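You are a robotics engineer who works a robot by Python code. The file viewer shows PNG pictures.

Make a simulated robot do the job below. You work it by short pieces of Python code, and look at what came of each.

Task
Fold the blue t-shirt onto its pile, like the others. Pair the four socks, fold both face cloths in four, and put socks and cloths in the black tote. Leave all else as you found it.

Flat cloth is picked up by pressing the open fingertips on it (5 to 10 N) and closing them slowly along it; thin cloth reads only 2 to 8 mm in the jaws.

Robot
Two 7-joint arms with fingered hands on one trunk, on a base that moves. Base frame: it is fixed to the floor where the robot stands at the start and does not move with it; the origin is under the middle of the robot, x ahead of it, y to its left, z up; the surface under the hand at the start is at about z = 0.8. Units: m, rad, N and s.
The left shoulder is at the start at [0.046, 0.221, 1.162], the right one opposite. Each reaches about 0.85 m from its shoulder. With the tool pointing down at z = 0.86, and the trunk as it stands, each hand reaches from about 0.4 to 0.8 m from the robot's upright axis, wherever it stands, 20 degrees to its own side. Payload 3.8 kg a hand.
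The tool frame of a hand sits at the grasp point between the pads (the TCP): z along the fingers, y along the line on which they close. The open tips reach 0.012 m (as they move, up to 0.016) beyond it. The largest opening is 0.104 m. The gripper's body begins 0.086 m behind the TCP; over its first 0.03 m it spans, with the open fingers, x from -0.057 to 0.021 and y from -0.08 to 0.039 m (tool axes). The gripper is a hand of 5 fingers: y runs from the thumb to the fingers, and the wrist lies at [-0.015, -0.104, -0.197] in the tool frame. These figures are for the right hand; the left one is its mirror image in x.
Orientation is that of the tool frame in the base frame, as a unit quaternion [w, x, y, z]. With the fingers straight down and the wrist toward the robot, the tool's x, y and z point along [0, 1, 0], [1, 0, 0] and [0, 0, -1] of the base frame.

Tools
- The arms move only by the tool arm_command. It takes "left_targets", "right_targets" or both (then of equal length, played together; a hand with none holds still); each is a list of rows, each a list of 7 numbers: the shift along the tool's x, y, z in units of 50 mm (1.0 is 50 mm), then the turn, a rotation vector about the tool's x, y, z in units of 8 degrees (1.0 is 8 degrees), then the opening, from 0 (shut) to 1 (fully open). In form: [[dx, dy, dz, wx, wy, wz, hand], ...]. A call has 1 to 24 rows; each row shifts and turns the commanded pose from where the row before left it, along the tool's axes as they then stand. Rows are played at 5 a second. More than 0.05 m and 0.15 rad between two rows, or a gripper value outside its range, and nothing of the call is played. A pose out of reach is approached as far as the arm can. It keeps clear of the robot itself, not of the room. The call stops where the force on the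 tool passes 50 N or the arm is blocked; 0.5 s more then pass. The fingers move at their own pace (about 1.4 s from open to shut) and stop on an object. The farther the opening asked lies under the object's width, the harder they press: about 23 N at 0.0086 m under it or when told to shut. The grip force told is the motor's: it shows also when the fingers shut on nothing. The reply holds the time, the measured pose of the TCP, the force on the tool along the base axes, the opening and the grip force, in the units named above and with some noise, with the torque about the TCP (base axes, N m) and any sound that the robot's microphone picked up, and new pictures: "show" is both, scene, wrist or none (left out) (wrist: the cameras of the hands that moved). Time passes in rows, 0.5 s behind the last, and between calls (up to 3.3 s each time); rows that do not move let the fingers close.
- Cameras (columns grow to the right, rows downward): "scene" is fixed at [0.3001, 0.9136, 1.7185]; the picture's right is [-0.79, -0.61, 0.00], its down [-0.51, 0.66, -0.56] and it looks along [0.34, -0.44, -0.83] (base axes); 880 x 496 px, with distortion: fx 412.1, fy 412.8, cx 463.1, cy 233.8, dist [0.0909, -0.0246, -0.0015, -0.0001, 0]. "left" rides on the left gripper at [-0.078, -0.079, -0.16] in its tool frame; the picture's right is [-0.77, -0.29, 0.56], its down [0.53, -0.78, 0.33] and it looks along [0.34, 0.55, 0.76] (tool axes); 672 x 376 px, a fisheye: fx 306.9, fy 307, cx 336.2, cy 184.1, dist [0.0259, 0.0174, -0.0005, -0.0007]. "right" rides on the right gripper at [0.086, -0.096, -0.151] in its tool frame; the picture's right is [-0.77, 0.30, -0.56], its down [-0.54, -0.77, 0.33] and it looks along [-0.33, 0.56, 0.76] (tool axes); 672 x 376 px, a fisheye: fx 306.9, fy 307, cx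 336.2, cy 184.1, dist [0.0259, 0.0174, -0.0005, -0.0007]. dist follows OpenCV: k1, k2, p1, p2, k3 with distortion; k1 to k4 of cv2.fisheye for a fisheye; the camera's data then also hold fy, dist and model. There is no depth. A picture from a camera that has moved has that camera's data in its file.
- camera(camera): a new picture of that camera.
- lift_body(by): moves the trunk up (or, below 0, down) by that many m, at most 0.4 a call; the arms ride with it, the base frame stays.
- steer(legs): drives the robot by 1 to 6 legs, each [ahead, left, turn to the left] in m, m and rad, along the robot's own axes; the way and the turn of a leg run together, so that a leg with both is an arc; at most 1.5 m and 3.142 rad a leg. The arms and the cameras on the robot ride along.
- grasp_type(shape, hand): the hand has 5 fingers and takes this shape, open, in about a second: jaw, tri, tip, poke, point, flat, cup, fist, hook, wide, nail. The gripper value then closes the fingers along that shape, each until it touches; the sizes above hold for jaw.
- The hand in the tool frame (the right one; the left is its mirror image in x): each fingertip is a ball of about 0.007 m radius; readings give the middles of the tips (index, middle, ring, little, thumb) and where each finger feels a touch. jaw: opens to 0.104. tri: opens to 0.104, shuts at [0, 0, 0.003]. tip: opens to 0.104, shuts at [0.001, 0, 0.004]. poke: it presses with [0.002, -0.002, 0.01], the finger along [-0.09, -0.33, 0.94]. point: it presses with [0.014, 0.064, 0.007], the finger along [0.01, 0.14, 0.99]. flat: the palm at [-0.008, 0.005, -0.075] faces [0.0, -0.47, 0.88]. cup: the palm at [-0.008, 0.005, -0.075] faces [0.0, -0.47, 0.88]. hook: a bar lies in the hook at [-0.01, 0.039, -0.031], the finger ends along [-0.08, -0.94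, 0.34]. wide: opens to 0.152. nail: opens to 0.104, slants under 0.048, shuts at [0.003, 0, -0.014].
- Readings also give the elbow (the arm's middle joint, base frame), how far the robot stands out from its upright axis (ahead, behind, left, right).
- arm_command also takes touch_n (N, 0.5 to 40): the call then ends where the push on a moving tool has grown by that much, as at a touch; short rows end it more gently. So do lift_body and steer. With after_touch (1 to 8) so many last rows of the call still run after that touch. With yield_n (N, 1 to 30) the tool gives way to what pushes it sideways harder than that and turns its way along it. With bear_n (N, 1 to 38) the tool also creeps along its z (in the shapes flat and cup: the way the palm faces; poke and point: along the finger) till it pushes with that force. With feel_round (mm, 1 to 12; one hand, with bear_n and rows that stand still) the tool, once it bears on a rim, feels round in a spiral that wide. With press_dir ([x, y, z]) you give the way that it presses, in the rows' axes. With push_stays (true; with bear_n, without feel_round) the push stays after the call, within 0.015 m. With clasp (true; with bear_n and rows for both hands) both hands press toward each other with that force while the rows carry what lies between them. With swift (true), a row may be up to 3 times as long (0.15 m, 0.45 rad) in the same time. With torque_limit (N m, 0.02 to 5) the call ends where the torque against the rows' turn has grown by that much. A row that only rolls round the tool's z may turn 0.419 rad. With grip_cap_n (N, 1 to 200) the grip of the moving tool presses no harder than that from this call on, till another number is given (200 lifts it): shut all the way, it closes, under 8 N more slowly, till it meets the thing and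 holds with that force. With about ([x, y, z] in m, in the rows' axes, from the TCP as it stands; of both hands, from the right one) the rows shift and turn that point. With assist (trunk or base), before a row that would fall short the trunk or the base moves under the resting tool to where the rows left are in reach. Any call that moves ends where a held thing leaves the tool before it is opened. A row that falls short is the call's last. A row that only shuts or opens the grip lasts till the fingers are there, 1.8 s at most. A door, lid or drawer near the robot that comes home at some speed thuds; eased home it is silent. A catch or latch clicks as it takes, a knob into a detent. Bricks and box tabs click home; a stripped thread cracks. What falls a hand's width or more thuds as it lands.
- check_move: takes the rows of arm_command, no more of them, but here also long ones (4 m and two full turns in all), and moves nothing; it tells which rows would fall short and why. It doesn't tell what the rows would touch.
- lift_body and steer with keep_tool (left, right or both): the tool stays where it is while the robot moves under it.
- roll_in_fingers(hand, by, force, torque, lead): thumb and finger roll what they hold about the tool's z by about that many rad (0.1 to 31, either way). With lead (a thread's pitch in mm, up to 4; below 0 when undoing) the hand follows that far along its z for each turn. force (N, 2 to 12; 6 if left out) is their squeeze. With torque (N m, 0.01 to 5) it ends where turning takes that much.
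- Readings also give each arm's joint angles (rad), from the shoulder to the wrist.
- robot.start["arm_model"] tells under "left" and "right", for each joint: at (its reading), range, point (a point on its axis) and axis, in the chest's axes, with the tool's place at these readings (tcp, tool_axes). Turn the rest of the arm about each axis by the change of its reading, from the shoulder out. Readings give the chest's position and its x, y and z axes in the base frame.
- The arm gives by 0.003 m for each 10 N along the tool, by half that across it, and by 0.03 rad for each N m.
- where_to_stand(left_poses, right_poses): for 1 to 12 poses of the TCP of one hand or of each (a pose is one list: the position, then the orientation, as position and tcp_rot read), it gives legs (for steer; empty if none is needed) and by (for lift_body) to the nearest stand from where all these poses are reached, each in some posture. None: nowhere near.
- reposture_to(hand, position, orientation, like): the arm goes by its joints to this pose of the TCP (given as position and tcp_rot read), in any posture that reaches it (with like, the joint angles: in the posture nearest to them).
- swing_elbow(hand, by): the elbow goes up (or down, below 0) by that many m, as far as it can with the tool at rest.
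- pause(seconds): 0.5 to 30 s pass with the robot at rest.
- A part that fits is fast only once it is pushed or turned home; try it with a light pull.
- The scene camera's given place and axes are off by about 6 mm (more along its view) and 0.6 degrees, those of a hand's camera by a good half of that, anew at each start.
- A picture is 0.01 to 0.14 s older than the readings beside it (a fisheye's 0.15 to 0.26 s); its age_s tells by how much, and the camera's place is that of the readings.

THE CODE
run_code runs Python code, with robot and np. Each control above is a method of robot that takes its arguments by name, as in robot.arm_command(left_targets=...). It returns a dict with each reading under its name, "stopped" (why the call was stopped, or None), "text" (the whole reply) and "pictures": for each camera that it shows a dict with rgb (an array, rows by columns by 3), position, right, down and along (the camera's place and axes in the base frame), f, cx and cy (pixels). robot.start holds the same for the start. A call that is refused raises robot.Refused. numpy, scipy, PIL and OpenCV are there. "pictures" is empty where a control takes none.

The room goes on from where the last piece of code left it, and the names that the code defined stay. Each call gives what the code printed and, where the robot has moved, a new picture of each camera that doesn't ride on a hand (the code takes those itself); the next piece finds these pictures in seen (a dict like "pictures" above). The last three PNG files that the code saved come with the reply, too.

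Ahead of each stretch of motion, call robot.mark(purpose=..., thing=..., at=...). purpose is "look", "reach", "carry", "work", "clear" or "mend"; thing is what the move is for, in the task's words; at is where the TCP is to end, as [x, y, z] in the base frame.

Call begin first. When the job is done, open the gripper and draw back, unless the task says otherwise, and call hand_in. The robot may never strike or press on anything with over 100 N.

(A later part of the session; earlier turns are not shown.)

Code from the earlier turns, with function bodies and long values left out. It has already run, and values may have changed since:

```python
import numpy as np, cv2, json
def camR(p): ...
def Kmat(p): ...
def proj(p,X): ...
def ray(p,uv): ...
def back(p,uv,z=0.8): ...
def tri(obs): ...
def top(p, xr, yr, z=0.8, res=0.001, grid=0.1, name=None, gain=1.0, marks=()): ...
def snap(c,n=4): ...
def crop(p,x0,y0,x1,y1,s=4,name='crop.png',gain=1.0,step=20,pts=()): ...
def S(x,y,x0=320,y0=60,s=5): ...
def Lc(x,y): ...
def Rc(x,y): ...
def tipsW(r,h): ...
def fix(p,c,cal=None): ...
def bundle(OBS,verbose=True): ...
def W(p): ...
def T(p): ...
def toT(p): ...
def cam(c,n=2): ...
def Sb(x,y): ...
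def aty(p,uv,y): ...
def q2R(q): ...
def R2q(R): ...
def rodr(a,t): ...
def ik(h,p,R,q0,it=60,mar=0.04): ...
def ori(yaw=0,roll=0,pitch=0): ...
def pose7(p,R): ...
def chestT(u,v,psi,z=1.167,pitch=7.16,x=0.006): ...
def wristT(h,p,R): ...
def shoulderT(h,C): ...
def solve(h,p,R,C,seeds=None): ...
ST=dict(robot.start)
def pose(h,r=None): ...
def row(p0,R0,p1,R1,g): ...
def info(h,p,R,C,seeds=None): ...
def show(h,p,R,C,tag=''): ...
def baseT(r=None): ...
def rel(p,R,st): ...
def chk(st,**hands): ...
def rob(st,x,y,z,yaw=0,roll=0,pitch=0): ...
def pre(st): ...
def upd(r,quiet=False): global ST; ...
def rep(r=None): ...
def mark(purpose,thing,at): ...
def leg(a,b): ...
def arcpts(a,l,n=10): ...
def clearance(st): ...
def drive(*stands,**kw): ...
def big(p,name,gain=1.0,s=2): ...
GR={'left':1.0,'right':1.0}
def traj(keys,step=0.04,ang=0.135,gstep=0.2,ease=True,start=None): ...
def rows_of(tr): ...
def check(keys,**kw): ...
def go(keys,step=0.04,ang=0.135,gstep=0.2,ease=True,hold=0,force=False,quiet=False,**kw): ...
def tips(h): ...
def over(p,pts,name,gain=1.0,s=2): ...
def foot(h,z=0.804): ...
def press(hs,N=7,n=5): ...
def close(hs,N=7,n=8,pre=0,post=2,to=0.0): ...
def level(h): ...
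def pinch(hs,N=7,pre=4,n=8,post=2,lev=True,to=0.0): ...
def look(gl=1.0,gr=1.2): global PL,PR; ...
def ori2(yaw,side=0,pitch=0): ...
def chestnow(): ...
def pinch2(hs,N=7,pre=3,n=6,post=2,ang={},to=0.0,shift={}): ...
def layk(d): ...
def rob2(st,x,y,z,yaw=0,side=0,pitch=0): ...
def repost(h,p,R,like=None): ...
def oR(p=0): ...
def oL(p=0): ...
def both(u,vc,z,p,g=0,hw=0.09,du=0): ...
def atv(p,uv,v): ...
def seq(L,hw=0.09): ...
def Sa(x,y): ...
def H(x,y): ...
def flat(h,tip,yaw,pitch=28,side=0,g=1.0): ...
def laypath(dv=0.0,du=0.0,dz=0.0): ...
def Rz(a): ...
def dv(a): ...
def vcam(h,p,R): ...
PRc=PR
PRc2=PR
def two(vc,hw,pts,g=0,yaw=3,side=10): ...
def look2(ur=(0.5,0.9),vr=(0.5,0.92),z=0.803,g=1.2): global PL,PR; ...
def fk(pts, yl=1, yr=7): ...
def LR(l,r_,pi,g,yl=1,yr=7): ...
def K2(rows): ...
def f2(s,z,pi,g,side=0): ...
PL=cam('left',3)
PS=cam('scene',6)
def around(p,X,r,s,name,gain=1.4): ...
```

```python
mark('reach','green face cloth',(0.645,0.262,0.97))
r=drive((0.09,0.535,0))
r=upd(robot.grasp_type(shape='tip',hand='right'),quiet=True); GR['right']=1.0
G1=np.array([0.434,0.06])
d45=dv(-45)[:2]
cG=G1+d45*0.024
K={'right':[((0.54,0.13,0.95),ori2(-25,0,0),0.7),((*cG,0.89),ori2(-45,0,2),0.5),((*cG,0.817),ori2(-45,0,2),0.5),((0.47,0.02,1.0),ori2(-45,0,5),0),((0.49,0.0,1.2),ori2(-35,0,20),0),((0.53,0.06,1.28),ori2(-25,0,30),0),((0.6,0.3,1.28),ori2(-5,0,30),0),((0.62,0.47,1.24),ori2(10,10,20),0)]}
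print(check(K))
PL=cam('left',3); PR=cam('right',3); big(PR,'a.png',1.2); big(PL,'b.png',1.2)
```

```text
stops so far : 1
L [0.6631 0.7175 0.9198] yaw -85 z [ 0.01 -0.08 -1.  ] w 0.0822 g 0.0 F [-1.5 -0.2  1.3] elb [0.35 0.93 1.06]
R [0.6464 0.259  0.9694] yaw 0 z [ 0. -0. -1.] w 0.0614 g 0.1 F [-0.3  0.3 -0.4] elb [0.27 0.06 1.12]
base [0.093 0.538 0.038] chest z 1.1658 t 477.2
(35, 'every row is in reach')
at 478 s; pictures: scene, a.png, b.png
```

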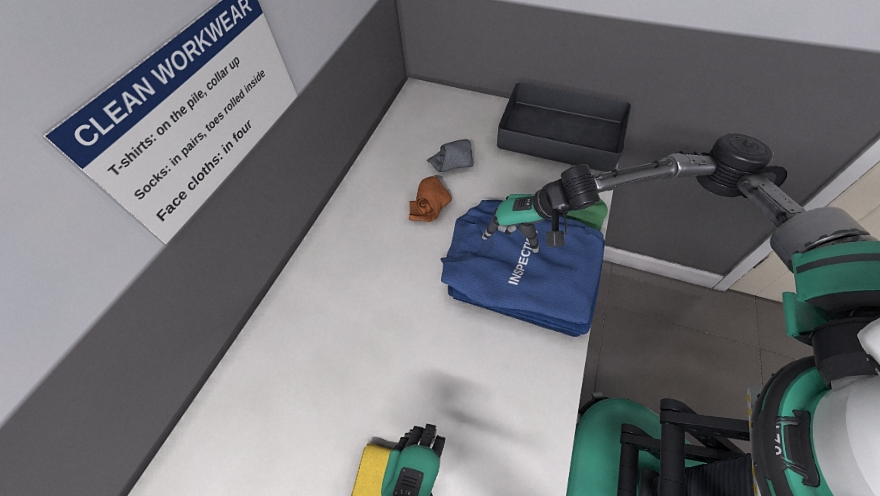

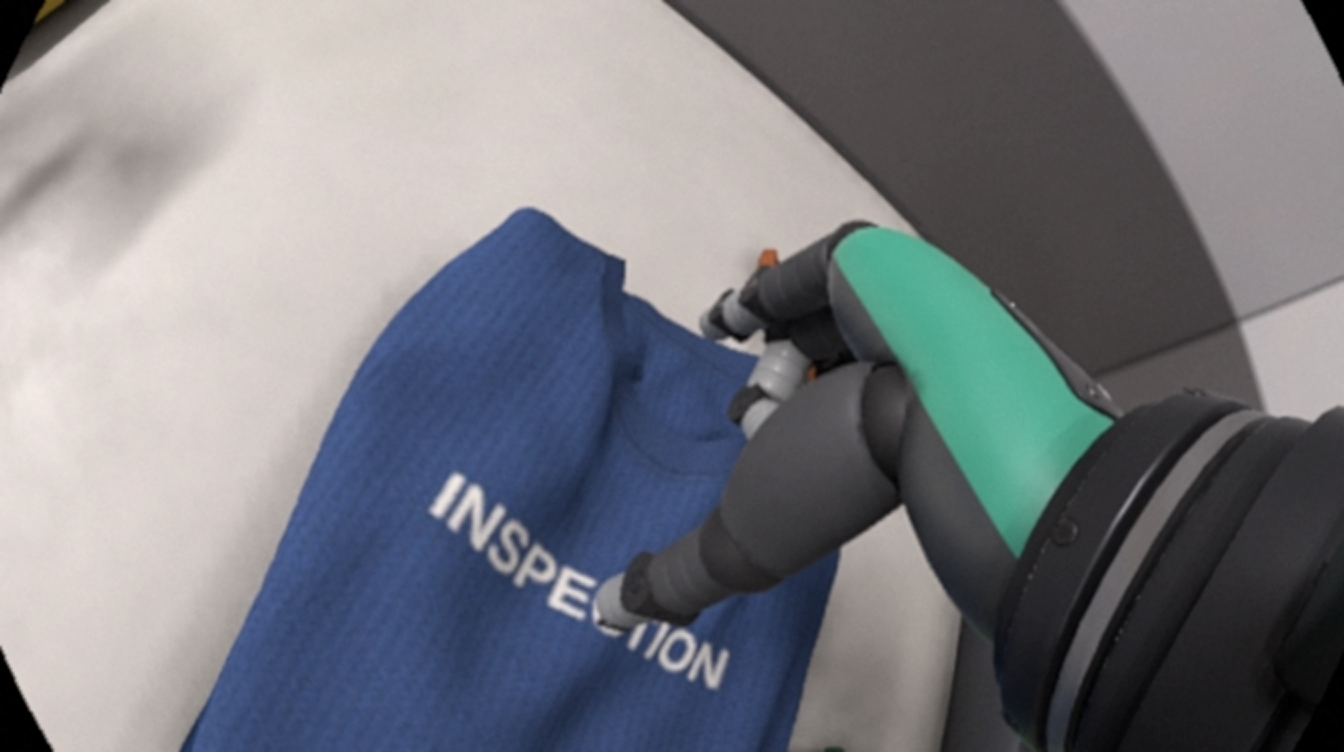

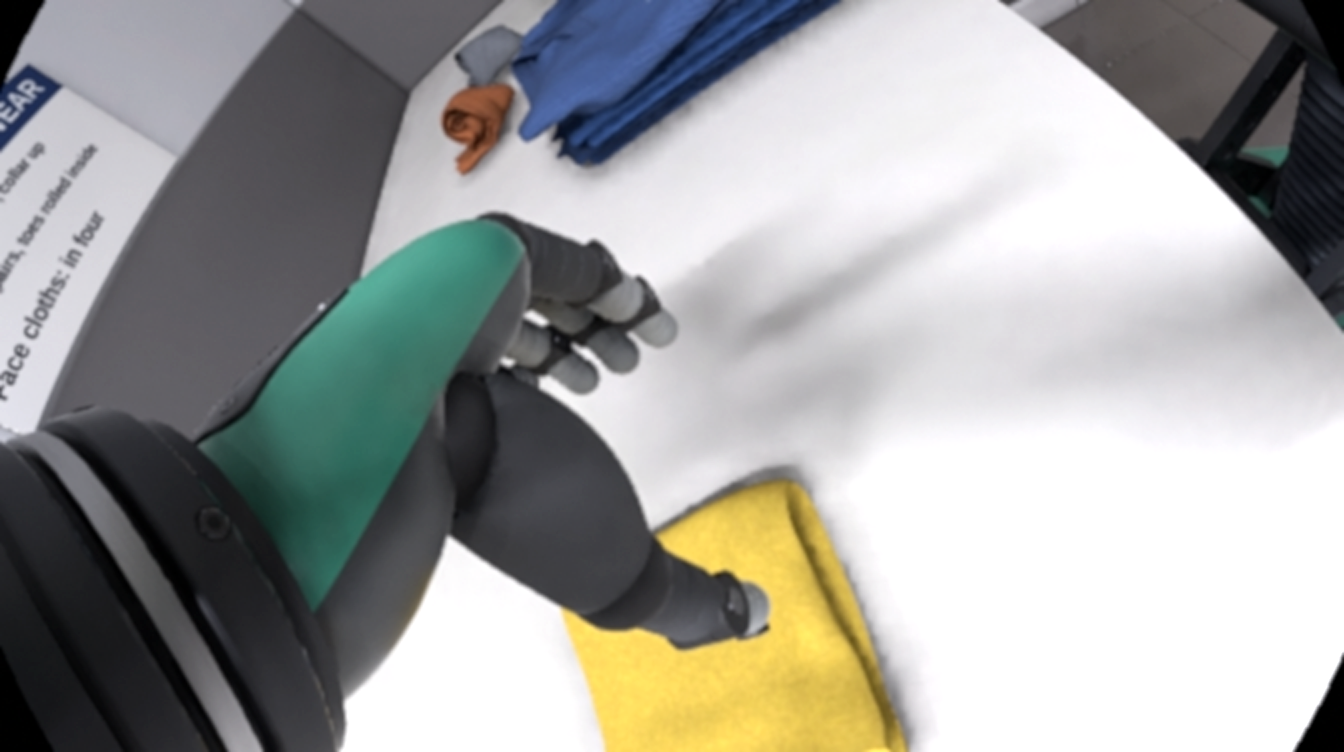

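```python
mark('reach','green face cloth',(*cG,0.885))
r=go({'right':[((0.52,0.11,0.94),ori2(-28,0,0),0.65),((*cG,0.885),ori2(-45,0,2),0.5)]},hold=1)
PR=cam('right',4); big(PR,'a.png',1.6)
top(PR,(0.38,0.62),(-0.1,0.14),0.805,0.0003,0.02,'b.png',1.8)
print(tips('right').round(3))
```

```text
right joints allow a turn about the tool's z of : [1.745, -0.698]
   stops so far : 1
L [0.663  0.7173 0.9201] yaw -85 z [ 0.01 -0.08 -1.  ] w 0.0822 g 0.1 F [-1.4  0.2  1.1] elb [0.35 0.93 1.06]
R [0.4508 0.0434 0.8847] yaw -45 z [ 0.03 -0.02 -1.  ] w 0.0506 g 0.0 F [-0.   0.5  0. ] elb [0.07 0.03 1.22]
base [0.093 0.538 0.038] chest z 1.1649 t 480.6
[[0.473 0.021 0.881]
 [0.44  0.042 0.932]
 [0.426 0.032 0.94 ]
 [0.417 0.026 0.946]
 [0.427 0.067 0.881]]
at 481 s; pictures: scene, a.png, b.png
```

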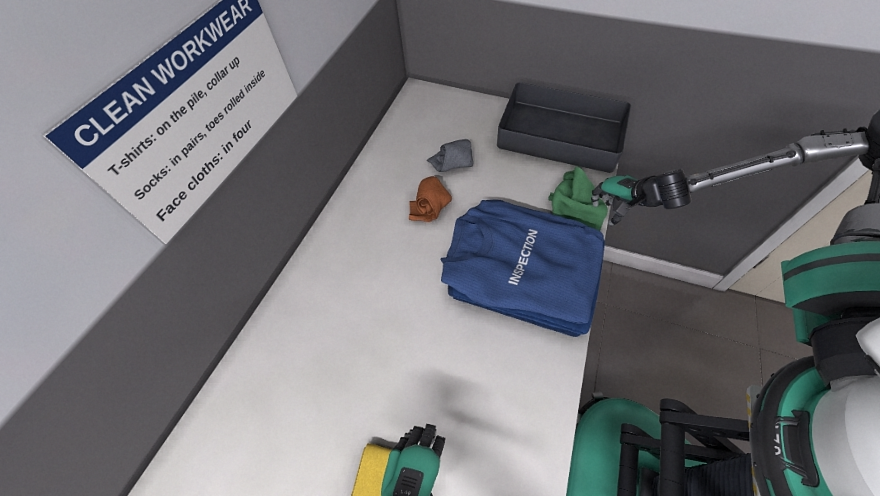

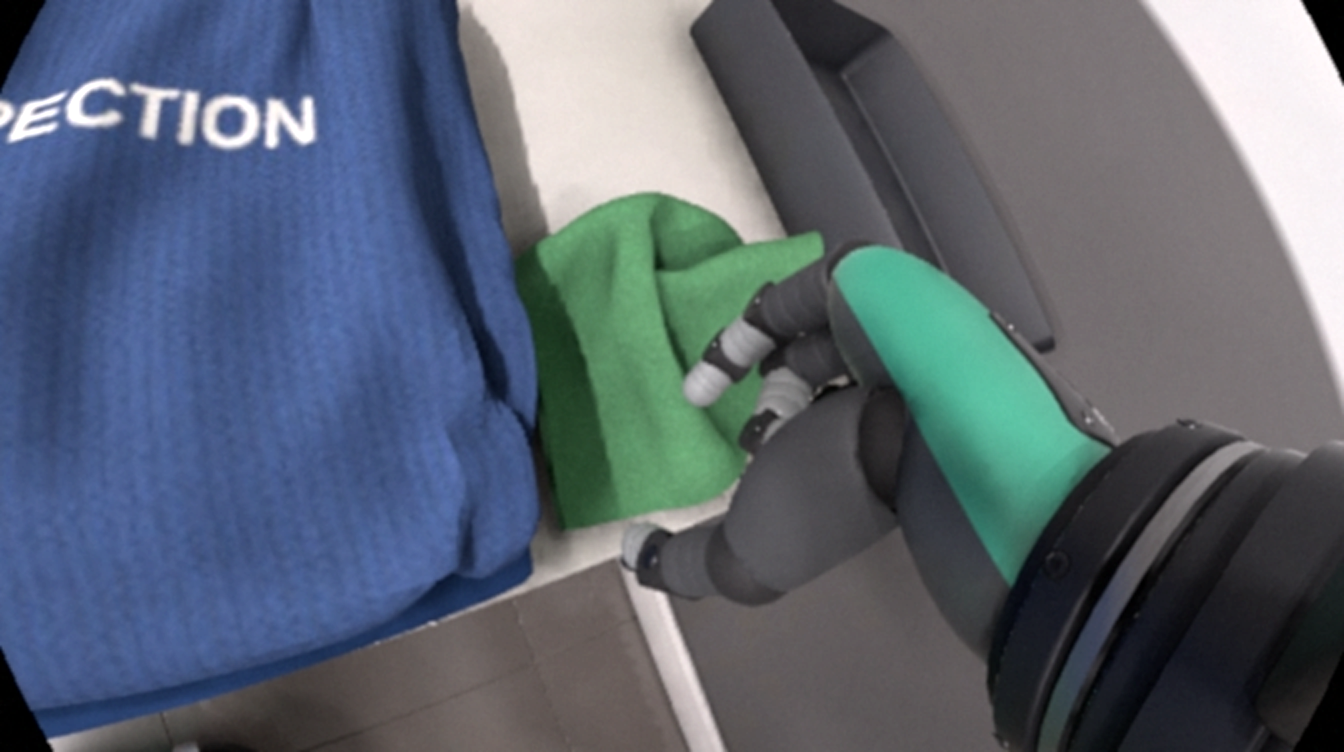

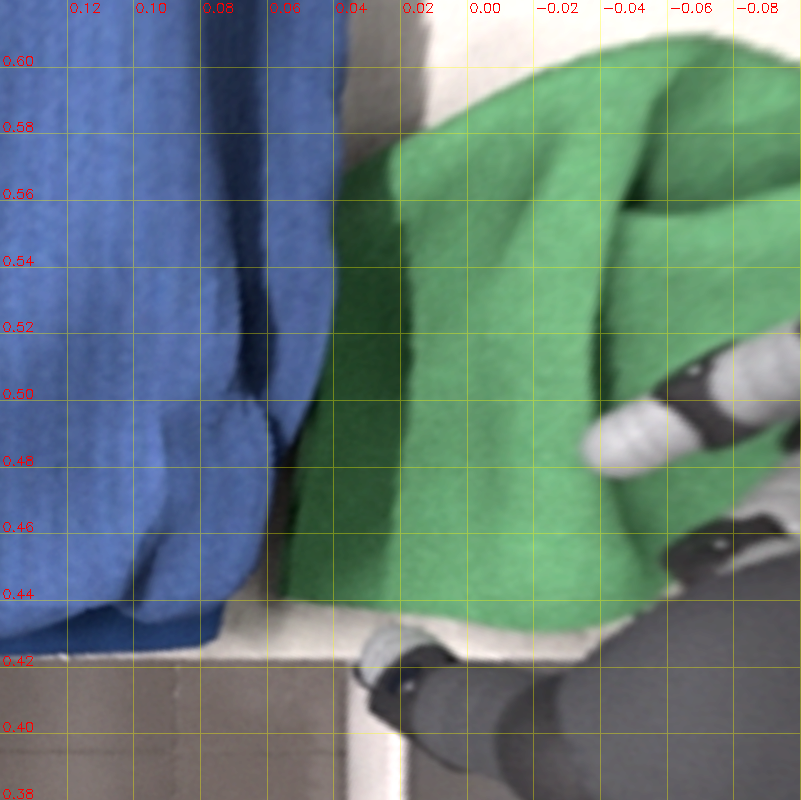

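```python
mark('reach','green face cloth',(0.461,0.039,0.815))
r=go({'right':[((0.459,0.040,0.85),ori2(-39,0,5),0.5),((0.461,0.039,0.822),ori2(-38,0,6),0.5)]},step=0.025,hold=1)
print(tips('right').round(3))
M0=np.array(ST['right_moment']); F0=np.array(ST['right_force'])
r=press(['right'],6,4)
M=T(np.array(ST['right_moment'])-M0); F=T(np.array(ST['right_force'])-F0); print(F,M,np.array([-M[1],M[0]])/F[2]); print(r.get('right_touch')); print(tips('right').round(3))
PR=cam('right',4); crop(PR,230,150,430,330,5,'a.png',1.8,10)
```

```text
right joints allow a turn about the tool's z of : [1.92, -6.109]
   stops so far : 1
L [0.6629 0.7171 0.9202] yaw -85 z [ 0.01 -0.08 -1.  ] w 0.0822 g 0.1 F [-1.4  0.3  1.1] elb [0.35 0.93 1.06]
R [0.4609 0.0392 0.8223] yaw -38 z [ 0.08 -0.07 -0.99] w 0.0515 g 0.1 F [-0.3  0.7 -0.3] elb [0.1  0.03 1.2 ]
base [0.093 0.538 0.038] chest z 1.1649 t 481.8
[[0.486 0.019 0.822]
 [0.448 0.039 0.869]
 [0.435 0.028 0.876]
 [0.427 0.019 0.883]
 [0.435 0.06  0.816]]
   left_mean force : [-1.16, -0.22, 1.09]
   right_mean force : [-0.29, 0.5, 1.87]
   right_touch : [None, None, None, None, [0.0045, -0.038, 0.0121]]
   right joints allow a turn about the tool's z of : [1.92, -6.109]
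   stops so far : 1
L [0.6624 0.718  0.9205] yaw -85 z [ 0.01 -0.08 -1.  ] w 0.0822 g 0.1 F [-1.2 -0.   1.2] elb [0.35 0.93 1.06]
R [0.4617 0.0391 0.8172] yaw -38 z [ 0.08 -0.06 -0.99] w 0.0520 g 0.1 F [-0.9  0.8  6.6] elb [0.1  0.02 1.19]
base [0.093 0.538 0.038] chest z 1.1649 t 482.9
[-0.59896558  0.10601997  6.9       ] [0.21208345 0.179501   0.02      ] [-0.02601464  0.03073673]
[None, None, None, None, [0.0045, -0.038, 0.0121]]
[[0.487 0.019 0.817]
 [0.449 0.038 0.864]
 [0.436 0.027 0.871]
 [0.428 0.019 0.878]
 [0.435 0.06  0.811]]
at 483 s; pictures: scene, a.png
```

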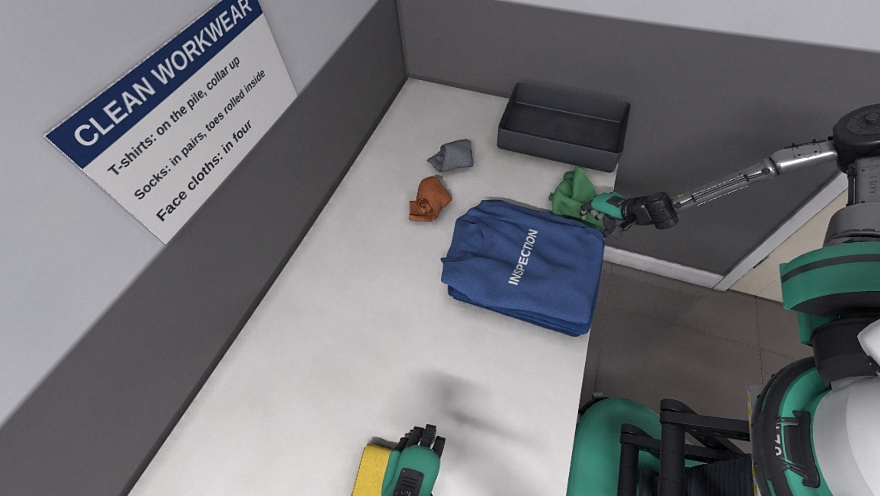

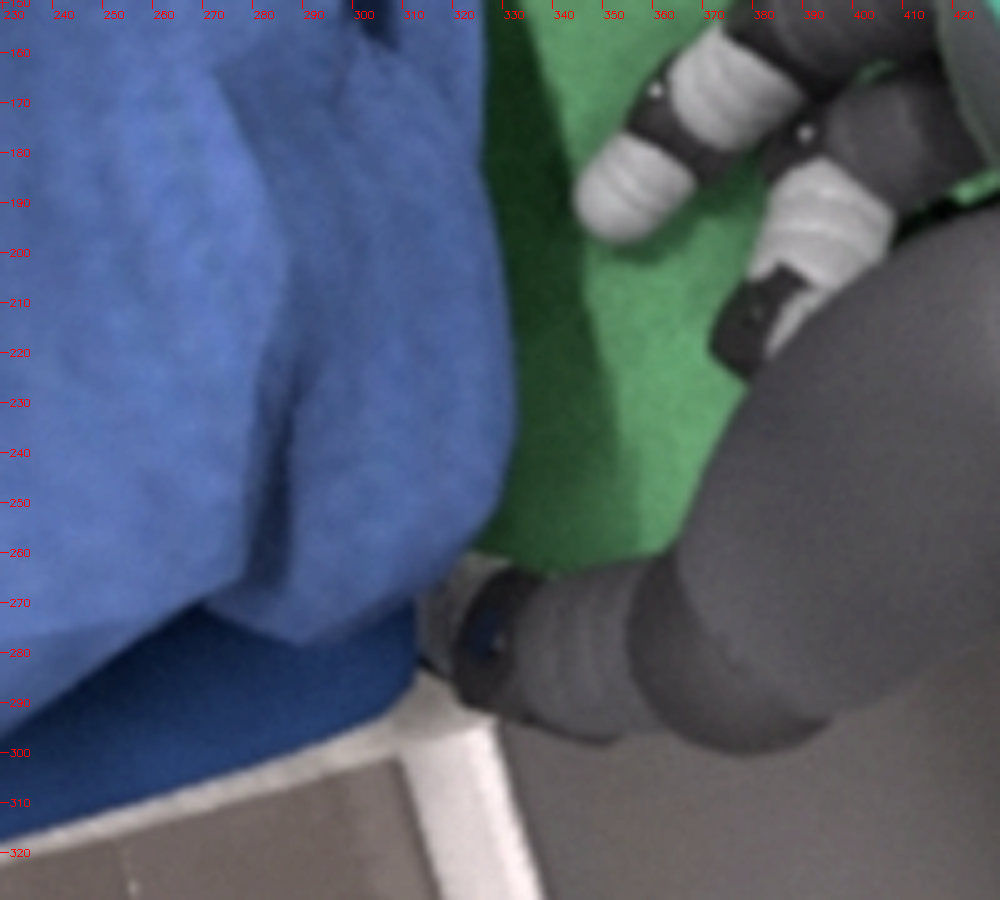

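```python
mark('reach','green face cloth',(0.461,0.039,0.815))
r=pinch2(['right'],N=6,pre=3,n=6,post=3,ang={'right':-3})
print(r.get('right_touch')); print(tips('right').round(3))
PR=cam('right',4); crop(PR,230,150,430,330,5,'a.png',1.8,10)
```

```text
left_mean force : [-1.43, -0.34, 1.15]
   right_mean force : [-0.18, 0.83, 5.46]
   right joints allow a turn about the tool's z of : [1.92, -0.698]
   stops so far : 1
L [0.6624 0.7179 0.9204] yaw -85 z [ 0.01 -0.08 -1.  ] w 0.0822 g 0.0 F [-1.4 -0.   1.3] elb [0.35 0.93 1.06]
R [0.4623 0.0394 0.8135] yaw -38 z [ 0.05 -0.03 -1.  ] w 0.0085 g 23.0 F [-0.3  1.2  7.7] elb [0.1  0.02 1.19]
base [0.093 0.538 0.038] chest z 1.1648 t 487.4
None
[[0.47  0.035 0.811]
 [0.452 0.037 0.872]
 [0.44  0.025 0.879]
 [0.431 0.017 0.882]
 [0.458 0.044 0.812]]
at 487 s; pictures: scene, a.png
```

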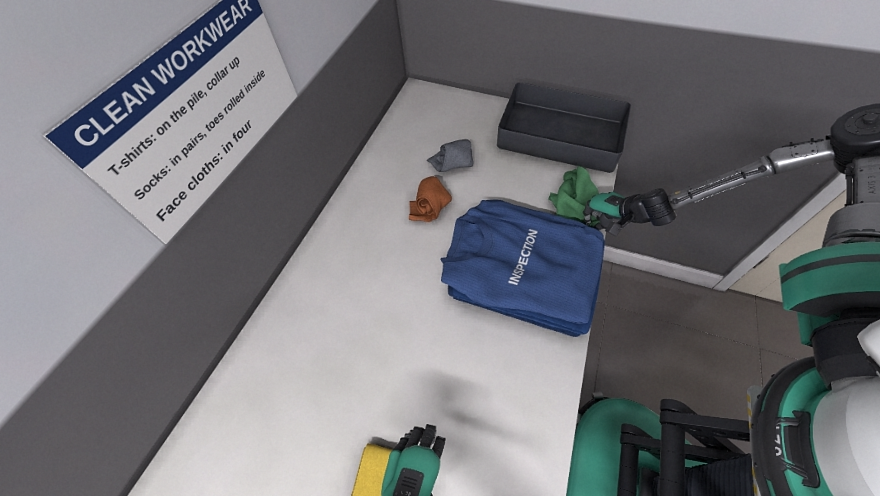

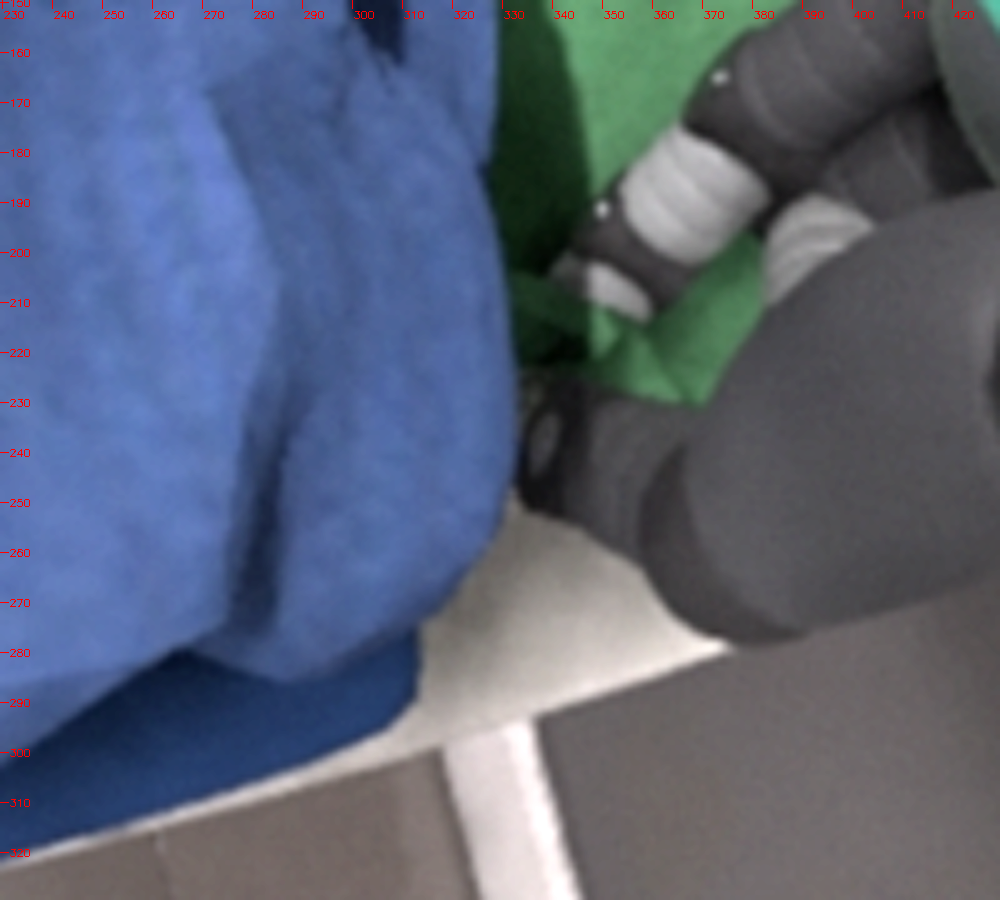

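```python
KL=[((0.66,0.72,0.925),ori2(-80,-3,5),0.8),((0.64,0.735,0.96),ori2(-50,-20,5),0.8),((0.62,0.75,0.99),ori2(-22,-45,3),0.8),((0.61,0.76,1.0),ori2(-8,-60,0),0.8)]
KR=[((0.465,0.03,0.87),ori2(-38,0,4),0),((0.485,-0.01,1.0),ori2(-36,0,8),0),((0.51,-0.03,1.15),ori2(-32,0,18),0),((0.53,-0.02,1.27),ori2(-28,0,28),0)]
mark('carry','green face cloth',KR[-1][0])
r=go({'left':KL,'right':KR},step=0.035)
PR=cam('right',3); PL=cam('left',3); big(PR,'a.png',1.4); big(PL,'b.png',1.2)
```

```text
left joints allow a turn about the tool's z of : [1.745, -2.618]
   right joints allow a turn about the tool's z of : [2.793, -1.571]
   stops so far : 1
L [0.6108 0.7595 1.0003] yaw -8 z [-0.13 -0.86 -0.5 ] w 0.0822 g 0.0 F [-0.3  0.1 -0.8] elb [0.21 1.03 1.09]
R [ 0.5335 -0.0221  1.2659] yaw -28 z [ 0.4  -0.22 -0.89] w 0.0077 g 23.0 F [-0.1  0.4 -0.9] elb [0.08 0.03 1.23]
base [0.093 0.538 0.038] chest z 1.1656 t 491.1
at 491 s; pictures: scene, a.png, b.png
```

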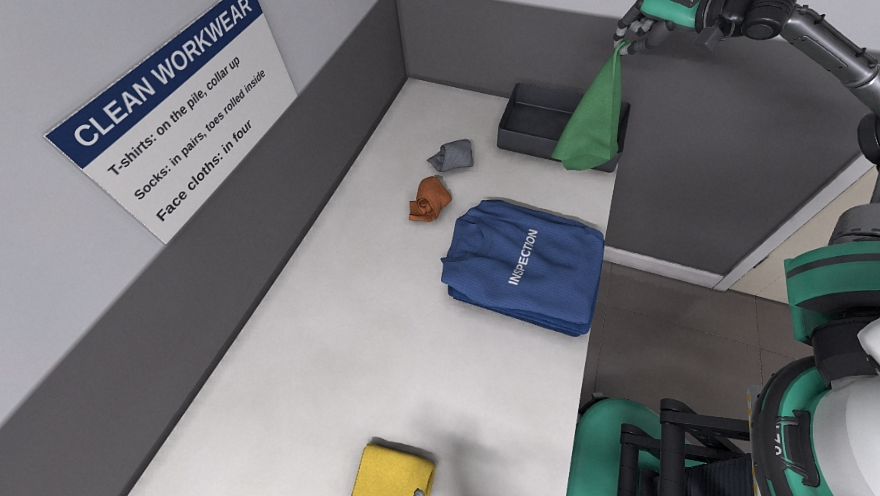

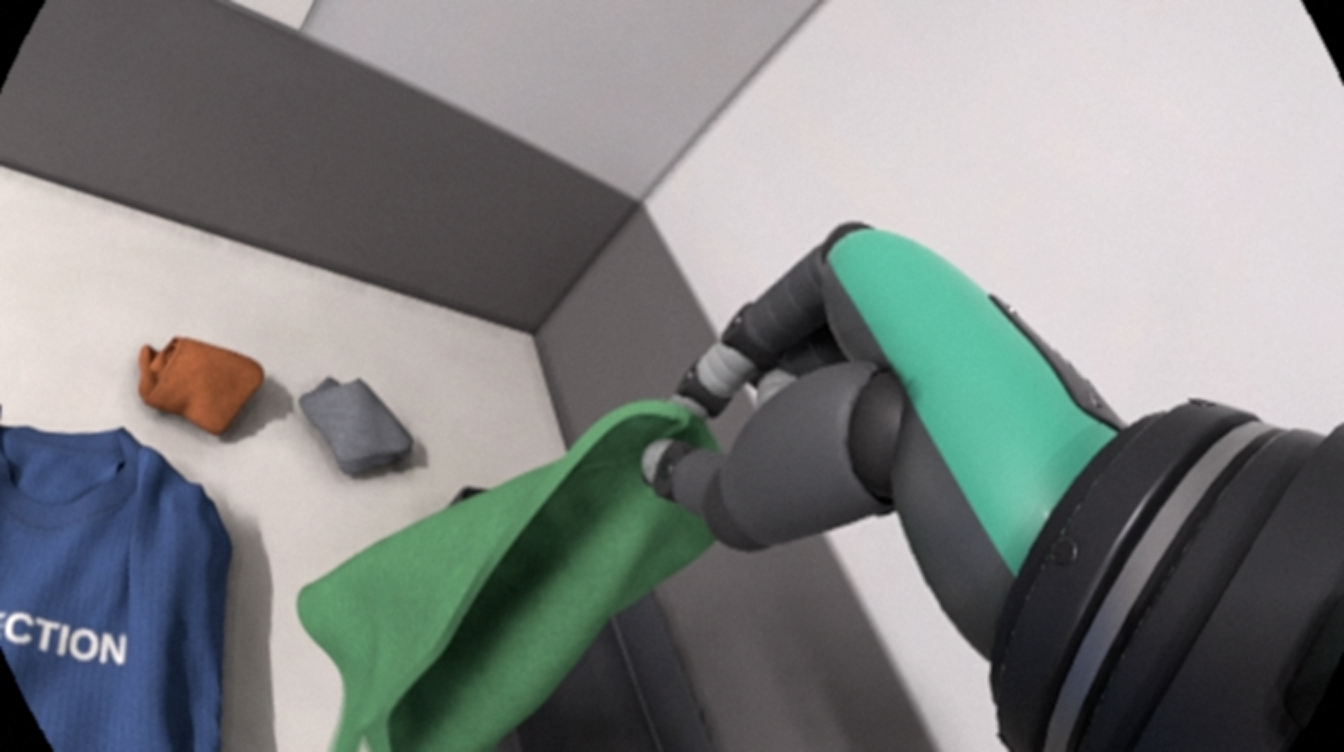

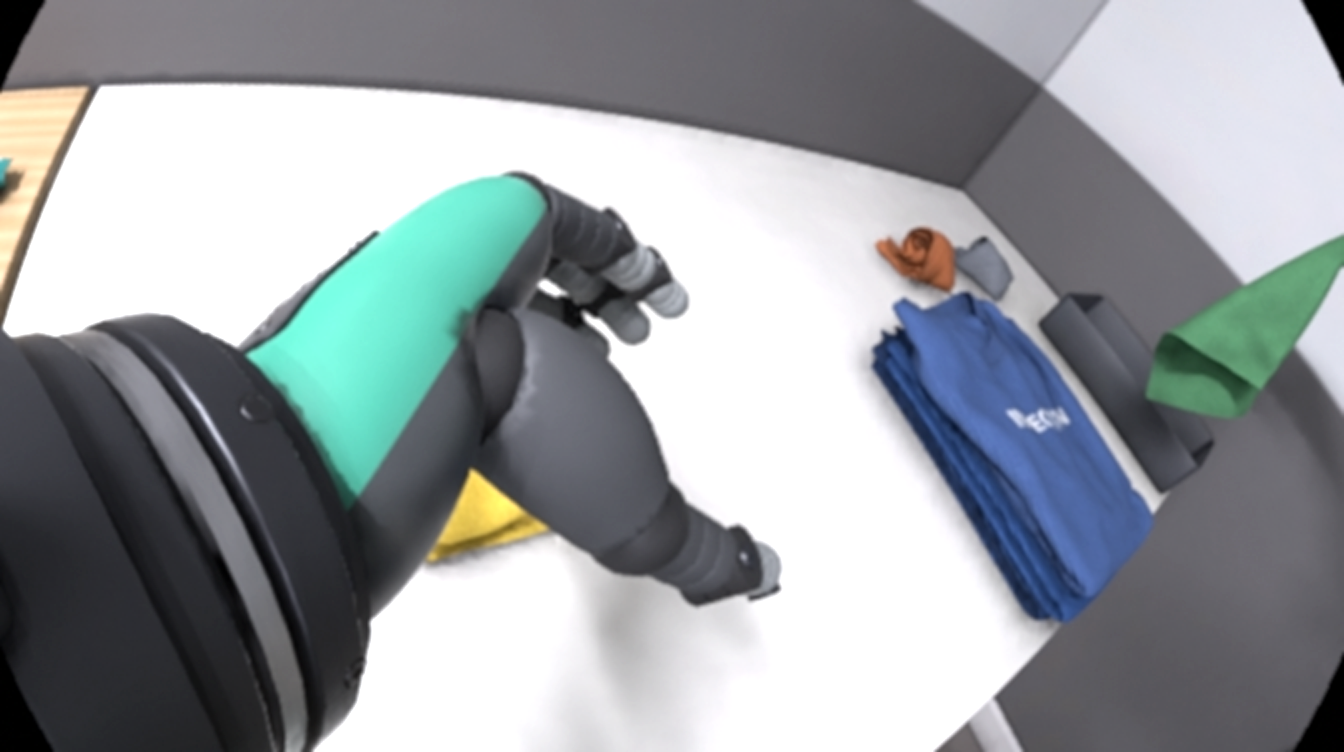

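```python
PS=cam('scene',4); PL=cam('left',4)
crop(PS,535,25,655,185,6,'a.png',1.5,10); crop(PL,560,100,672,225,8,'b.png',1.3,10)
```

```text
at 495 s; pictures: a.png, b.png
```

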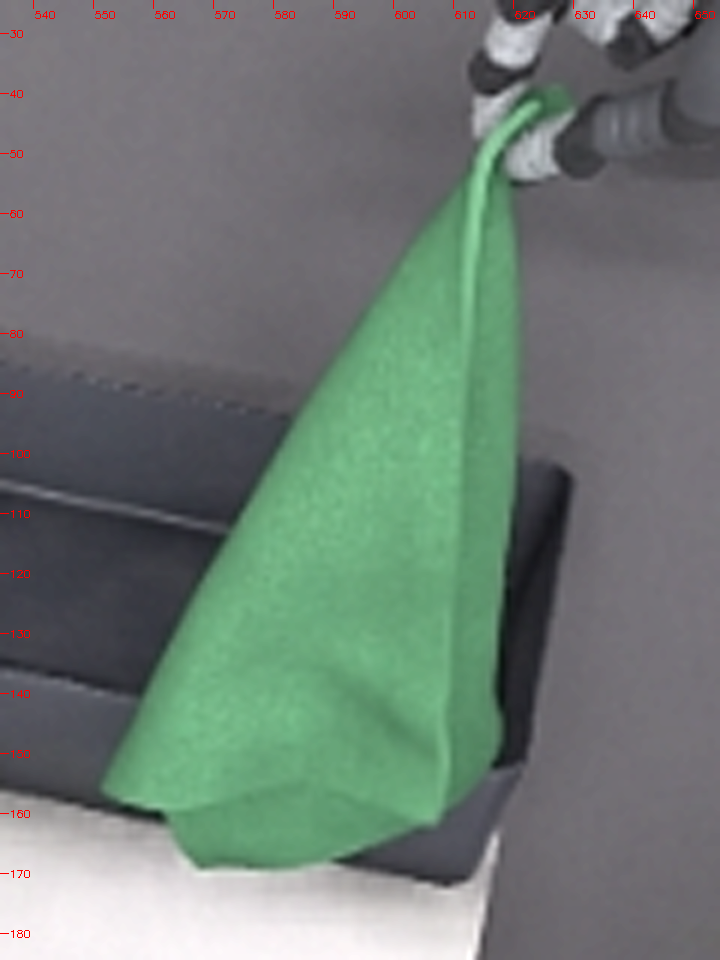

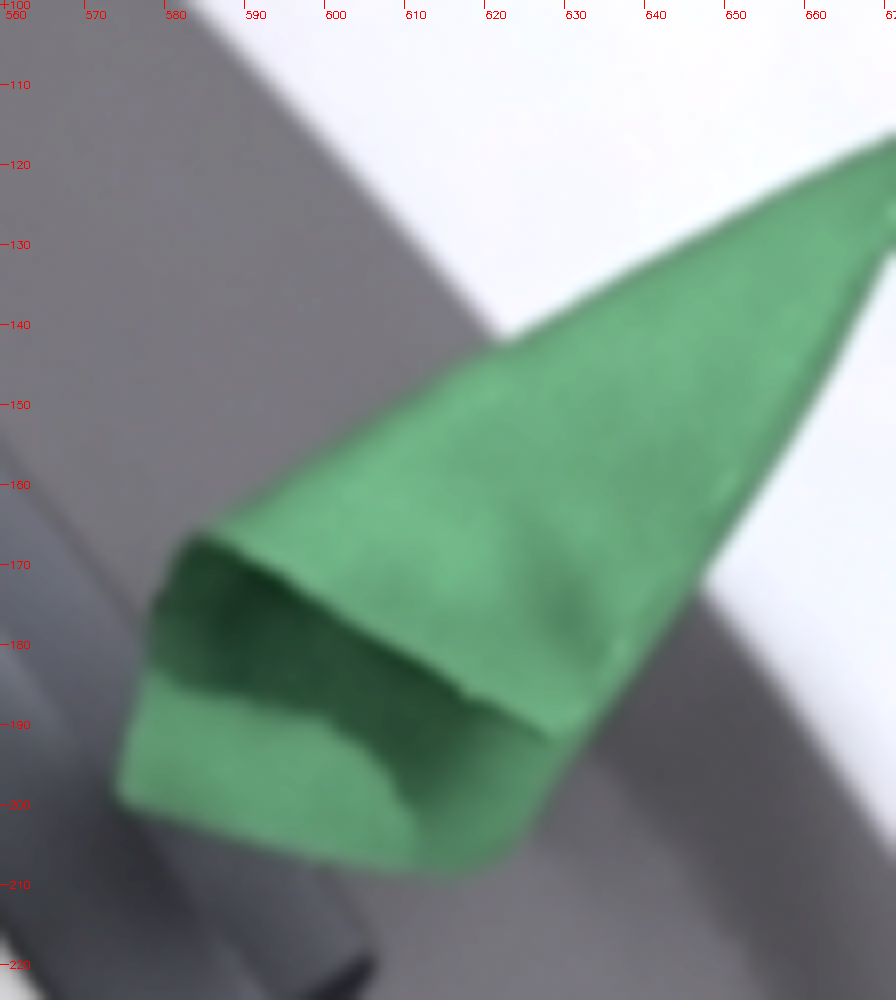

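```python
pr=pose('right')[0]
for nm,a,b in [('G3',(607,161),(629,192)),('G2',(568,169),(574,199)),('fold',(552,156),(584,166)),('mid',(586,155),(612,182))]:
    X,e=tri([(PS,a),(PL,b)]); print(nm,X.round(3),(X-pr).round(3),np.linalg.norm(X-pr).round(3),np.round(e,1))
```

```text
G3 [0.486 0.04  1.048] [-0.048  0.062 -0.218] 0.232 [1.6 1.5]
G2 [ 0.559 -0.054  0.904] [ 0.026 -0.032 -0.362] 0.364 [1.  0.9]
fold [0.606 0.004 0.994] [ 0.073  0.027 -0.272] 0.283 [1.3 1.2]
mid [0.53  0.012 1.026] [-0.003  0.034 -0.24 ] 0.242 [1.9 1.7]
at 495 s; pictures: none, as the robot has not moved
```

```python
g3=np.array([-0.048,0.062,-0.218])
for yr,yl,sd in [(-45,25,-70),(-35,30,-70),(-28,35,-70),(-28,25,-60)]:
    P=np.array([0.62,0.47,1.24]); C=P+Rz(yr+28).apply(g3)
    RL=ori2(yl,sd,0); zt=RL.apply([0,0,1.])
    K={'right':[((0.57,0.2,1.275),ori2((yr-28)/2,0,28),0),(P,ori2(yr,0,25),0),(P,ori2(yr,0,25),0),((0.70,0.43,1.13),ori2(-15,15,22),0),((0.80,0.43,1.08),ori2(3,15,20),0),((0.70,0.43,1.0),ori2(3,12,15),0),((0.48,0.43,0.90),ori2(3,10,5),0)],
       'left':[((0.59,0.70,1.03),ori2(yl/2,-65,0),0.8),(C-zt*0.06,RL,0.6),(C+zt*0.02,RL,0.6),((0.69,0.63,1.06),ori2(10,-35,12),0),((0.80,0.65,1.08),ori2(-3,-15,20),0),((0.70,0.65,1.0),ori2(-3,-12,15),0),((0.48,0.65,0.90),ori2(-3,-10,5),0)]}
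    print(yr,yl,sd,C.round(3),check(K))
```

```text
-45 25 -70 [0.592 0.543 1.022] (34, 'left hand would fall short: row 24 (row 24: joint 4 at its end (1 is at the shoulder); short by 0.011 m and 0.0 rad; the last pose is in reach with the trunk moved by 0.05 m; with assist the robot looks for a place from which the rows are in reach)\nright hand would fall short: row 8, 9, 10, 11, 12, 13, 24 (row 8: joint 2, 6 at its end (1 is at the shoulder); short by 0.011 m and 0.0 rad; the last pose is in reach with the trunk moved by 0.05 m; with assist the robot looks for a place from which the rows are in reach)')
-35 30 -70 [0.58  0.537 1.022] (34, 'left hand would fall short: row 9, 24 (row 9: joint 4 at its end (1 is at the shoulder); short by 0.02 m and 0.035 rad; the last pose is in reach with the trunk moved by 0.05 m; with assist the robot looks for a place from which the rows are in reach)\nright hand would fall short: row 9, 10, 11, 12, 13, 24 (row 9: joint 2 at its end (1 is at the shoulder); short by 0.07 m and 0.017 rad; the last pose is in reach with the trunk moved by 0.05 m; with assist the robot looks for a place from which the rows are in reach)')
-28 35 -70 [0.572 0.532 1.022] (35, 'left hand would fall short: row 8, 9, 10, 24 (row 8: joint 4 at its end (1 is at the shoulder); short by 0.018 m and 0.035 rad; the last pose is in reach with the trunk moved by 0.05 m; with assist the robot looks for a place from which the rows are in reach)\nright hand would fall short: row 8, 9, 10, 11, 12, 24 (row 8: joint 2 at its end (1 is at the shoulder); short by 0.003 m and 0.0 rad; the last pose is in reach with the trunk moved by 0.05 m; with assist the robot looks for a place from which the rows are in reach)')
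-28 25 -60 [0.572 0.532 1.022] (34, 'left hand would fall short: row 24 (row 24: joint 4 at its end (1 is at the shoulder); short by 0.011 m and 0.0 rad; the last pose is in reach with the trunk moved by 0.05 m; with assist the robot looks for a place from which the rows are in reach)\nright hand would fall short: row 9, 10, 11, 12, 24 (row 9: joint 2 at its end (1 is at the shoulder); short by 0.042 m and 0.0 rad; the last pose is in reach with the trunk moved by 0.05 m; with assist the robot looks for a place from which the rows are in reach)')
at 495 s; pictures: scene
```

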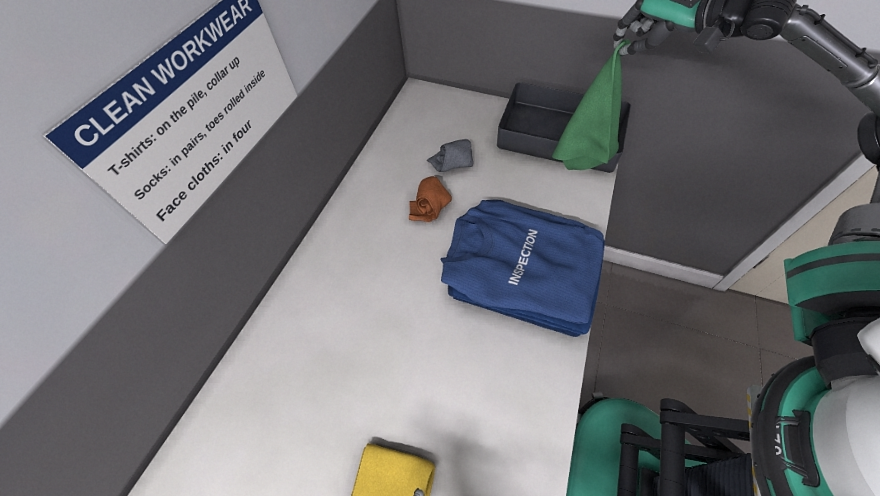

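```python
def short(t): return ' | '.join(l[:110] for l in t.split('\n'))
for P,yr,sr,pr_,yl,sd in [((0.66,0.36,1.27),-28,0,28,30,-70),((0.66,0.36,1.27),-28,12,28,30,-70),((0.66,0.38,1.27),-20,10,28,35,-70),((0.68,0.40,1.26),-20,10,35,35,-70),((0.66,0.30,1.28),-35,5,30,25,-70)]:
    P=np.array(P); C=P+Rz(yr+28).apply(g3)
    RL=ori2(yl,sd,0); zt=RL.apply([0,0,1.])
    K={'right':[((0.59,0.18,1.28),ori2((yr-28)/2,sr/2,28),0),(P,ori2(yr,sr,pr_),0),(P,ori2(yr,sr,pr_),0),((0.72,0.40,1.19),ori2(-10,18,25),0),((0.80,0.43,1.10),ori2(3,15,20),0),((0.70,0.43,1.0),ori2(3,12,15),0),((0.50,0.43,0.89),ori2(3,10,5),0)],
       'left':[((0.60,0.65,1.03),ori2(yl/2,-65,0),0.8),(C-zt*0.06,RL,0.6),(C+zt*0.02,RL,0.6),((0.71,0.59,1.1),ori2(10,-35,12),0),((0.80,0.65,1.10),ori2(-3,-15,20),0),((0.70,0.65,1.0),ori2(-3,-12,15),0),((0.50,0.65,0.89),ori2(-3,-10,5),0)]}
    n,t=check(K); print(P,yr,sr,yl,sd,C.round(3),n,short(t))
```

```text
[0.66 0.36 1.27] -28 0 30 -70 [0.612 0.422 1.052] 33 every row is in reach
[0.66 0.36 1.27] -28 12 30 -70 [0.612 0.422 1.052] 33 every row is in reach
[0.66 0.38 1.27] -20 10 35 -70 [0.604 0.435 1.052] 33 every row is in reach
[0.68 0.4  1.26] -20 10 35 -70 [0.624 0.455 1.042] 34 every row is in reach
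[0.66 0.3  1.28] -35 5 25 -70 [0.62  0.367 1.062] 35 every row is in reach
at 495 s; pictures: scene
```

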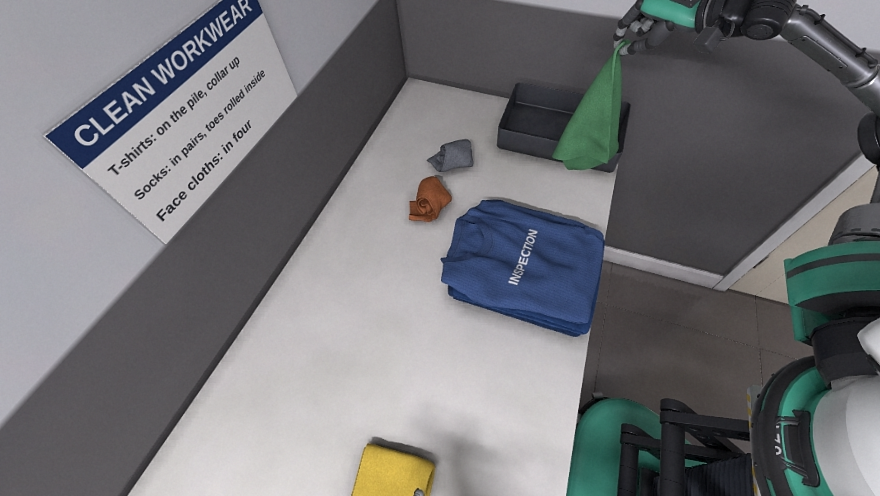

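```python
P=np.array([0.66,0.36,1.272]); C=P+g3; RL=ori2(30,-70,0); zt=RL.apply([0,0,1.])
mark('carry','green face cloth',P)
r=upd(robot.grasp_type(shape='tip',hand='left'),quiet=True); GR['left']=1.0
r=go({'right':[((0.59,0.17,1.28),ori2(-28,4,28),0),(P,ori2(-28,8,28),0)],
      'left':[((0.595,0.64,1.04),ori2(12,-66,0),0.8),(C-zt*0.10,RL,0.6)]},step=0.035,hold=3)
PS=cam('scene',4); PL=cam('left',4); PR=cam('right',4)
big(PL,'a.png',1.2); big(PR,'b.png',1.3); crop(PS,400,150,640,400,4,'c.png',1.3,20)
```

```text
left_mean force : [0.11, 0.45, -0.97]
   right_mean force : [0.05, 0.07, -0.71]
   left joints allow a turn about the tool's z of : [6.109, -1.222]
   right joints allow a turn about the tool's z of : [0.349, -2.269]
   stops so far : 1
L [0.5668 0.503  1.0886] yaw 30 z [ 0.48 -0.81 -0.34] w 0.0653 g 0.0 F [ 0.   0.4 -1. ] elb [0.33 0.9  0.98]
R [0.6583 0.3609 1.2726] yaw -28 z [ 0.48 -0.09 -0.87] w 0.0070 g 23.1 F [ 0.1 -0.  -0.9] elb [0.27 0.15 1.37]
base [0.093 0.538 0.038] chest z 1.1651 t 499.6
at 500 s; pictures: scene, a.png, b.png, c.png
```

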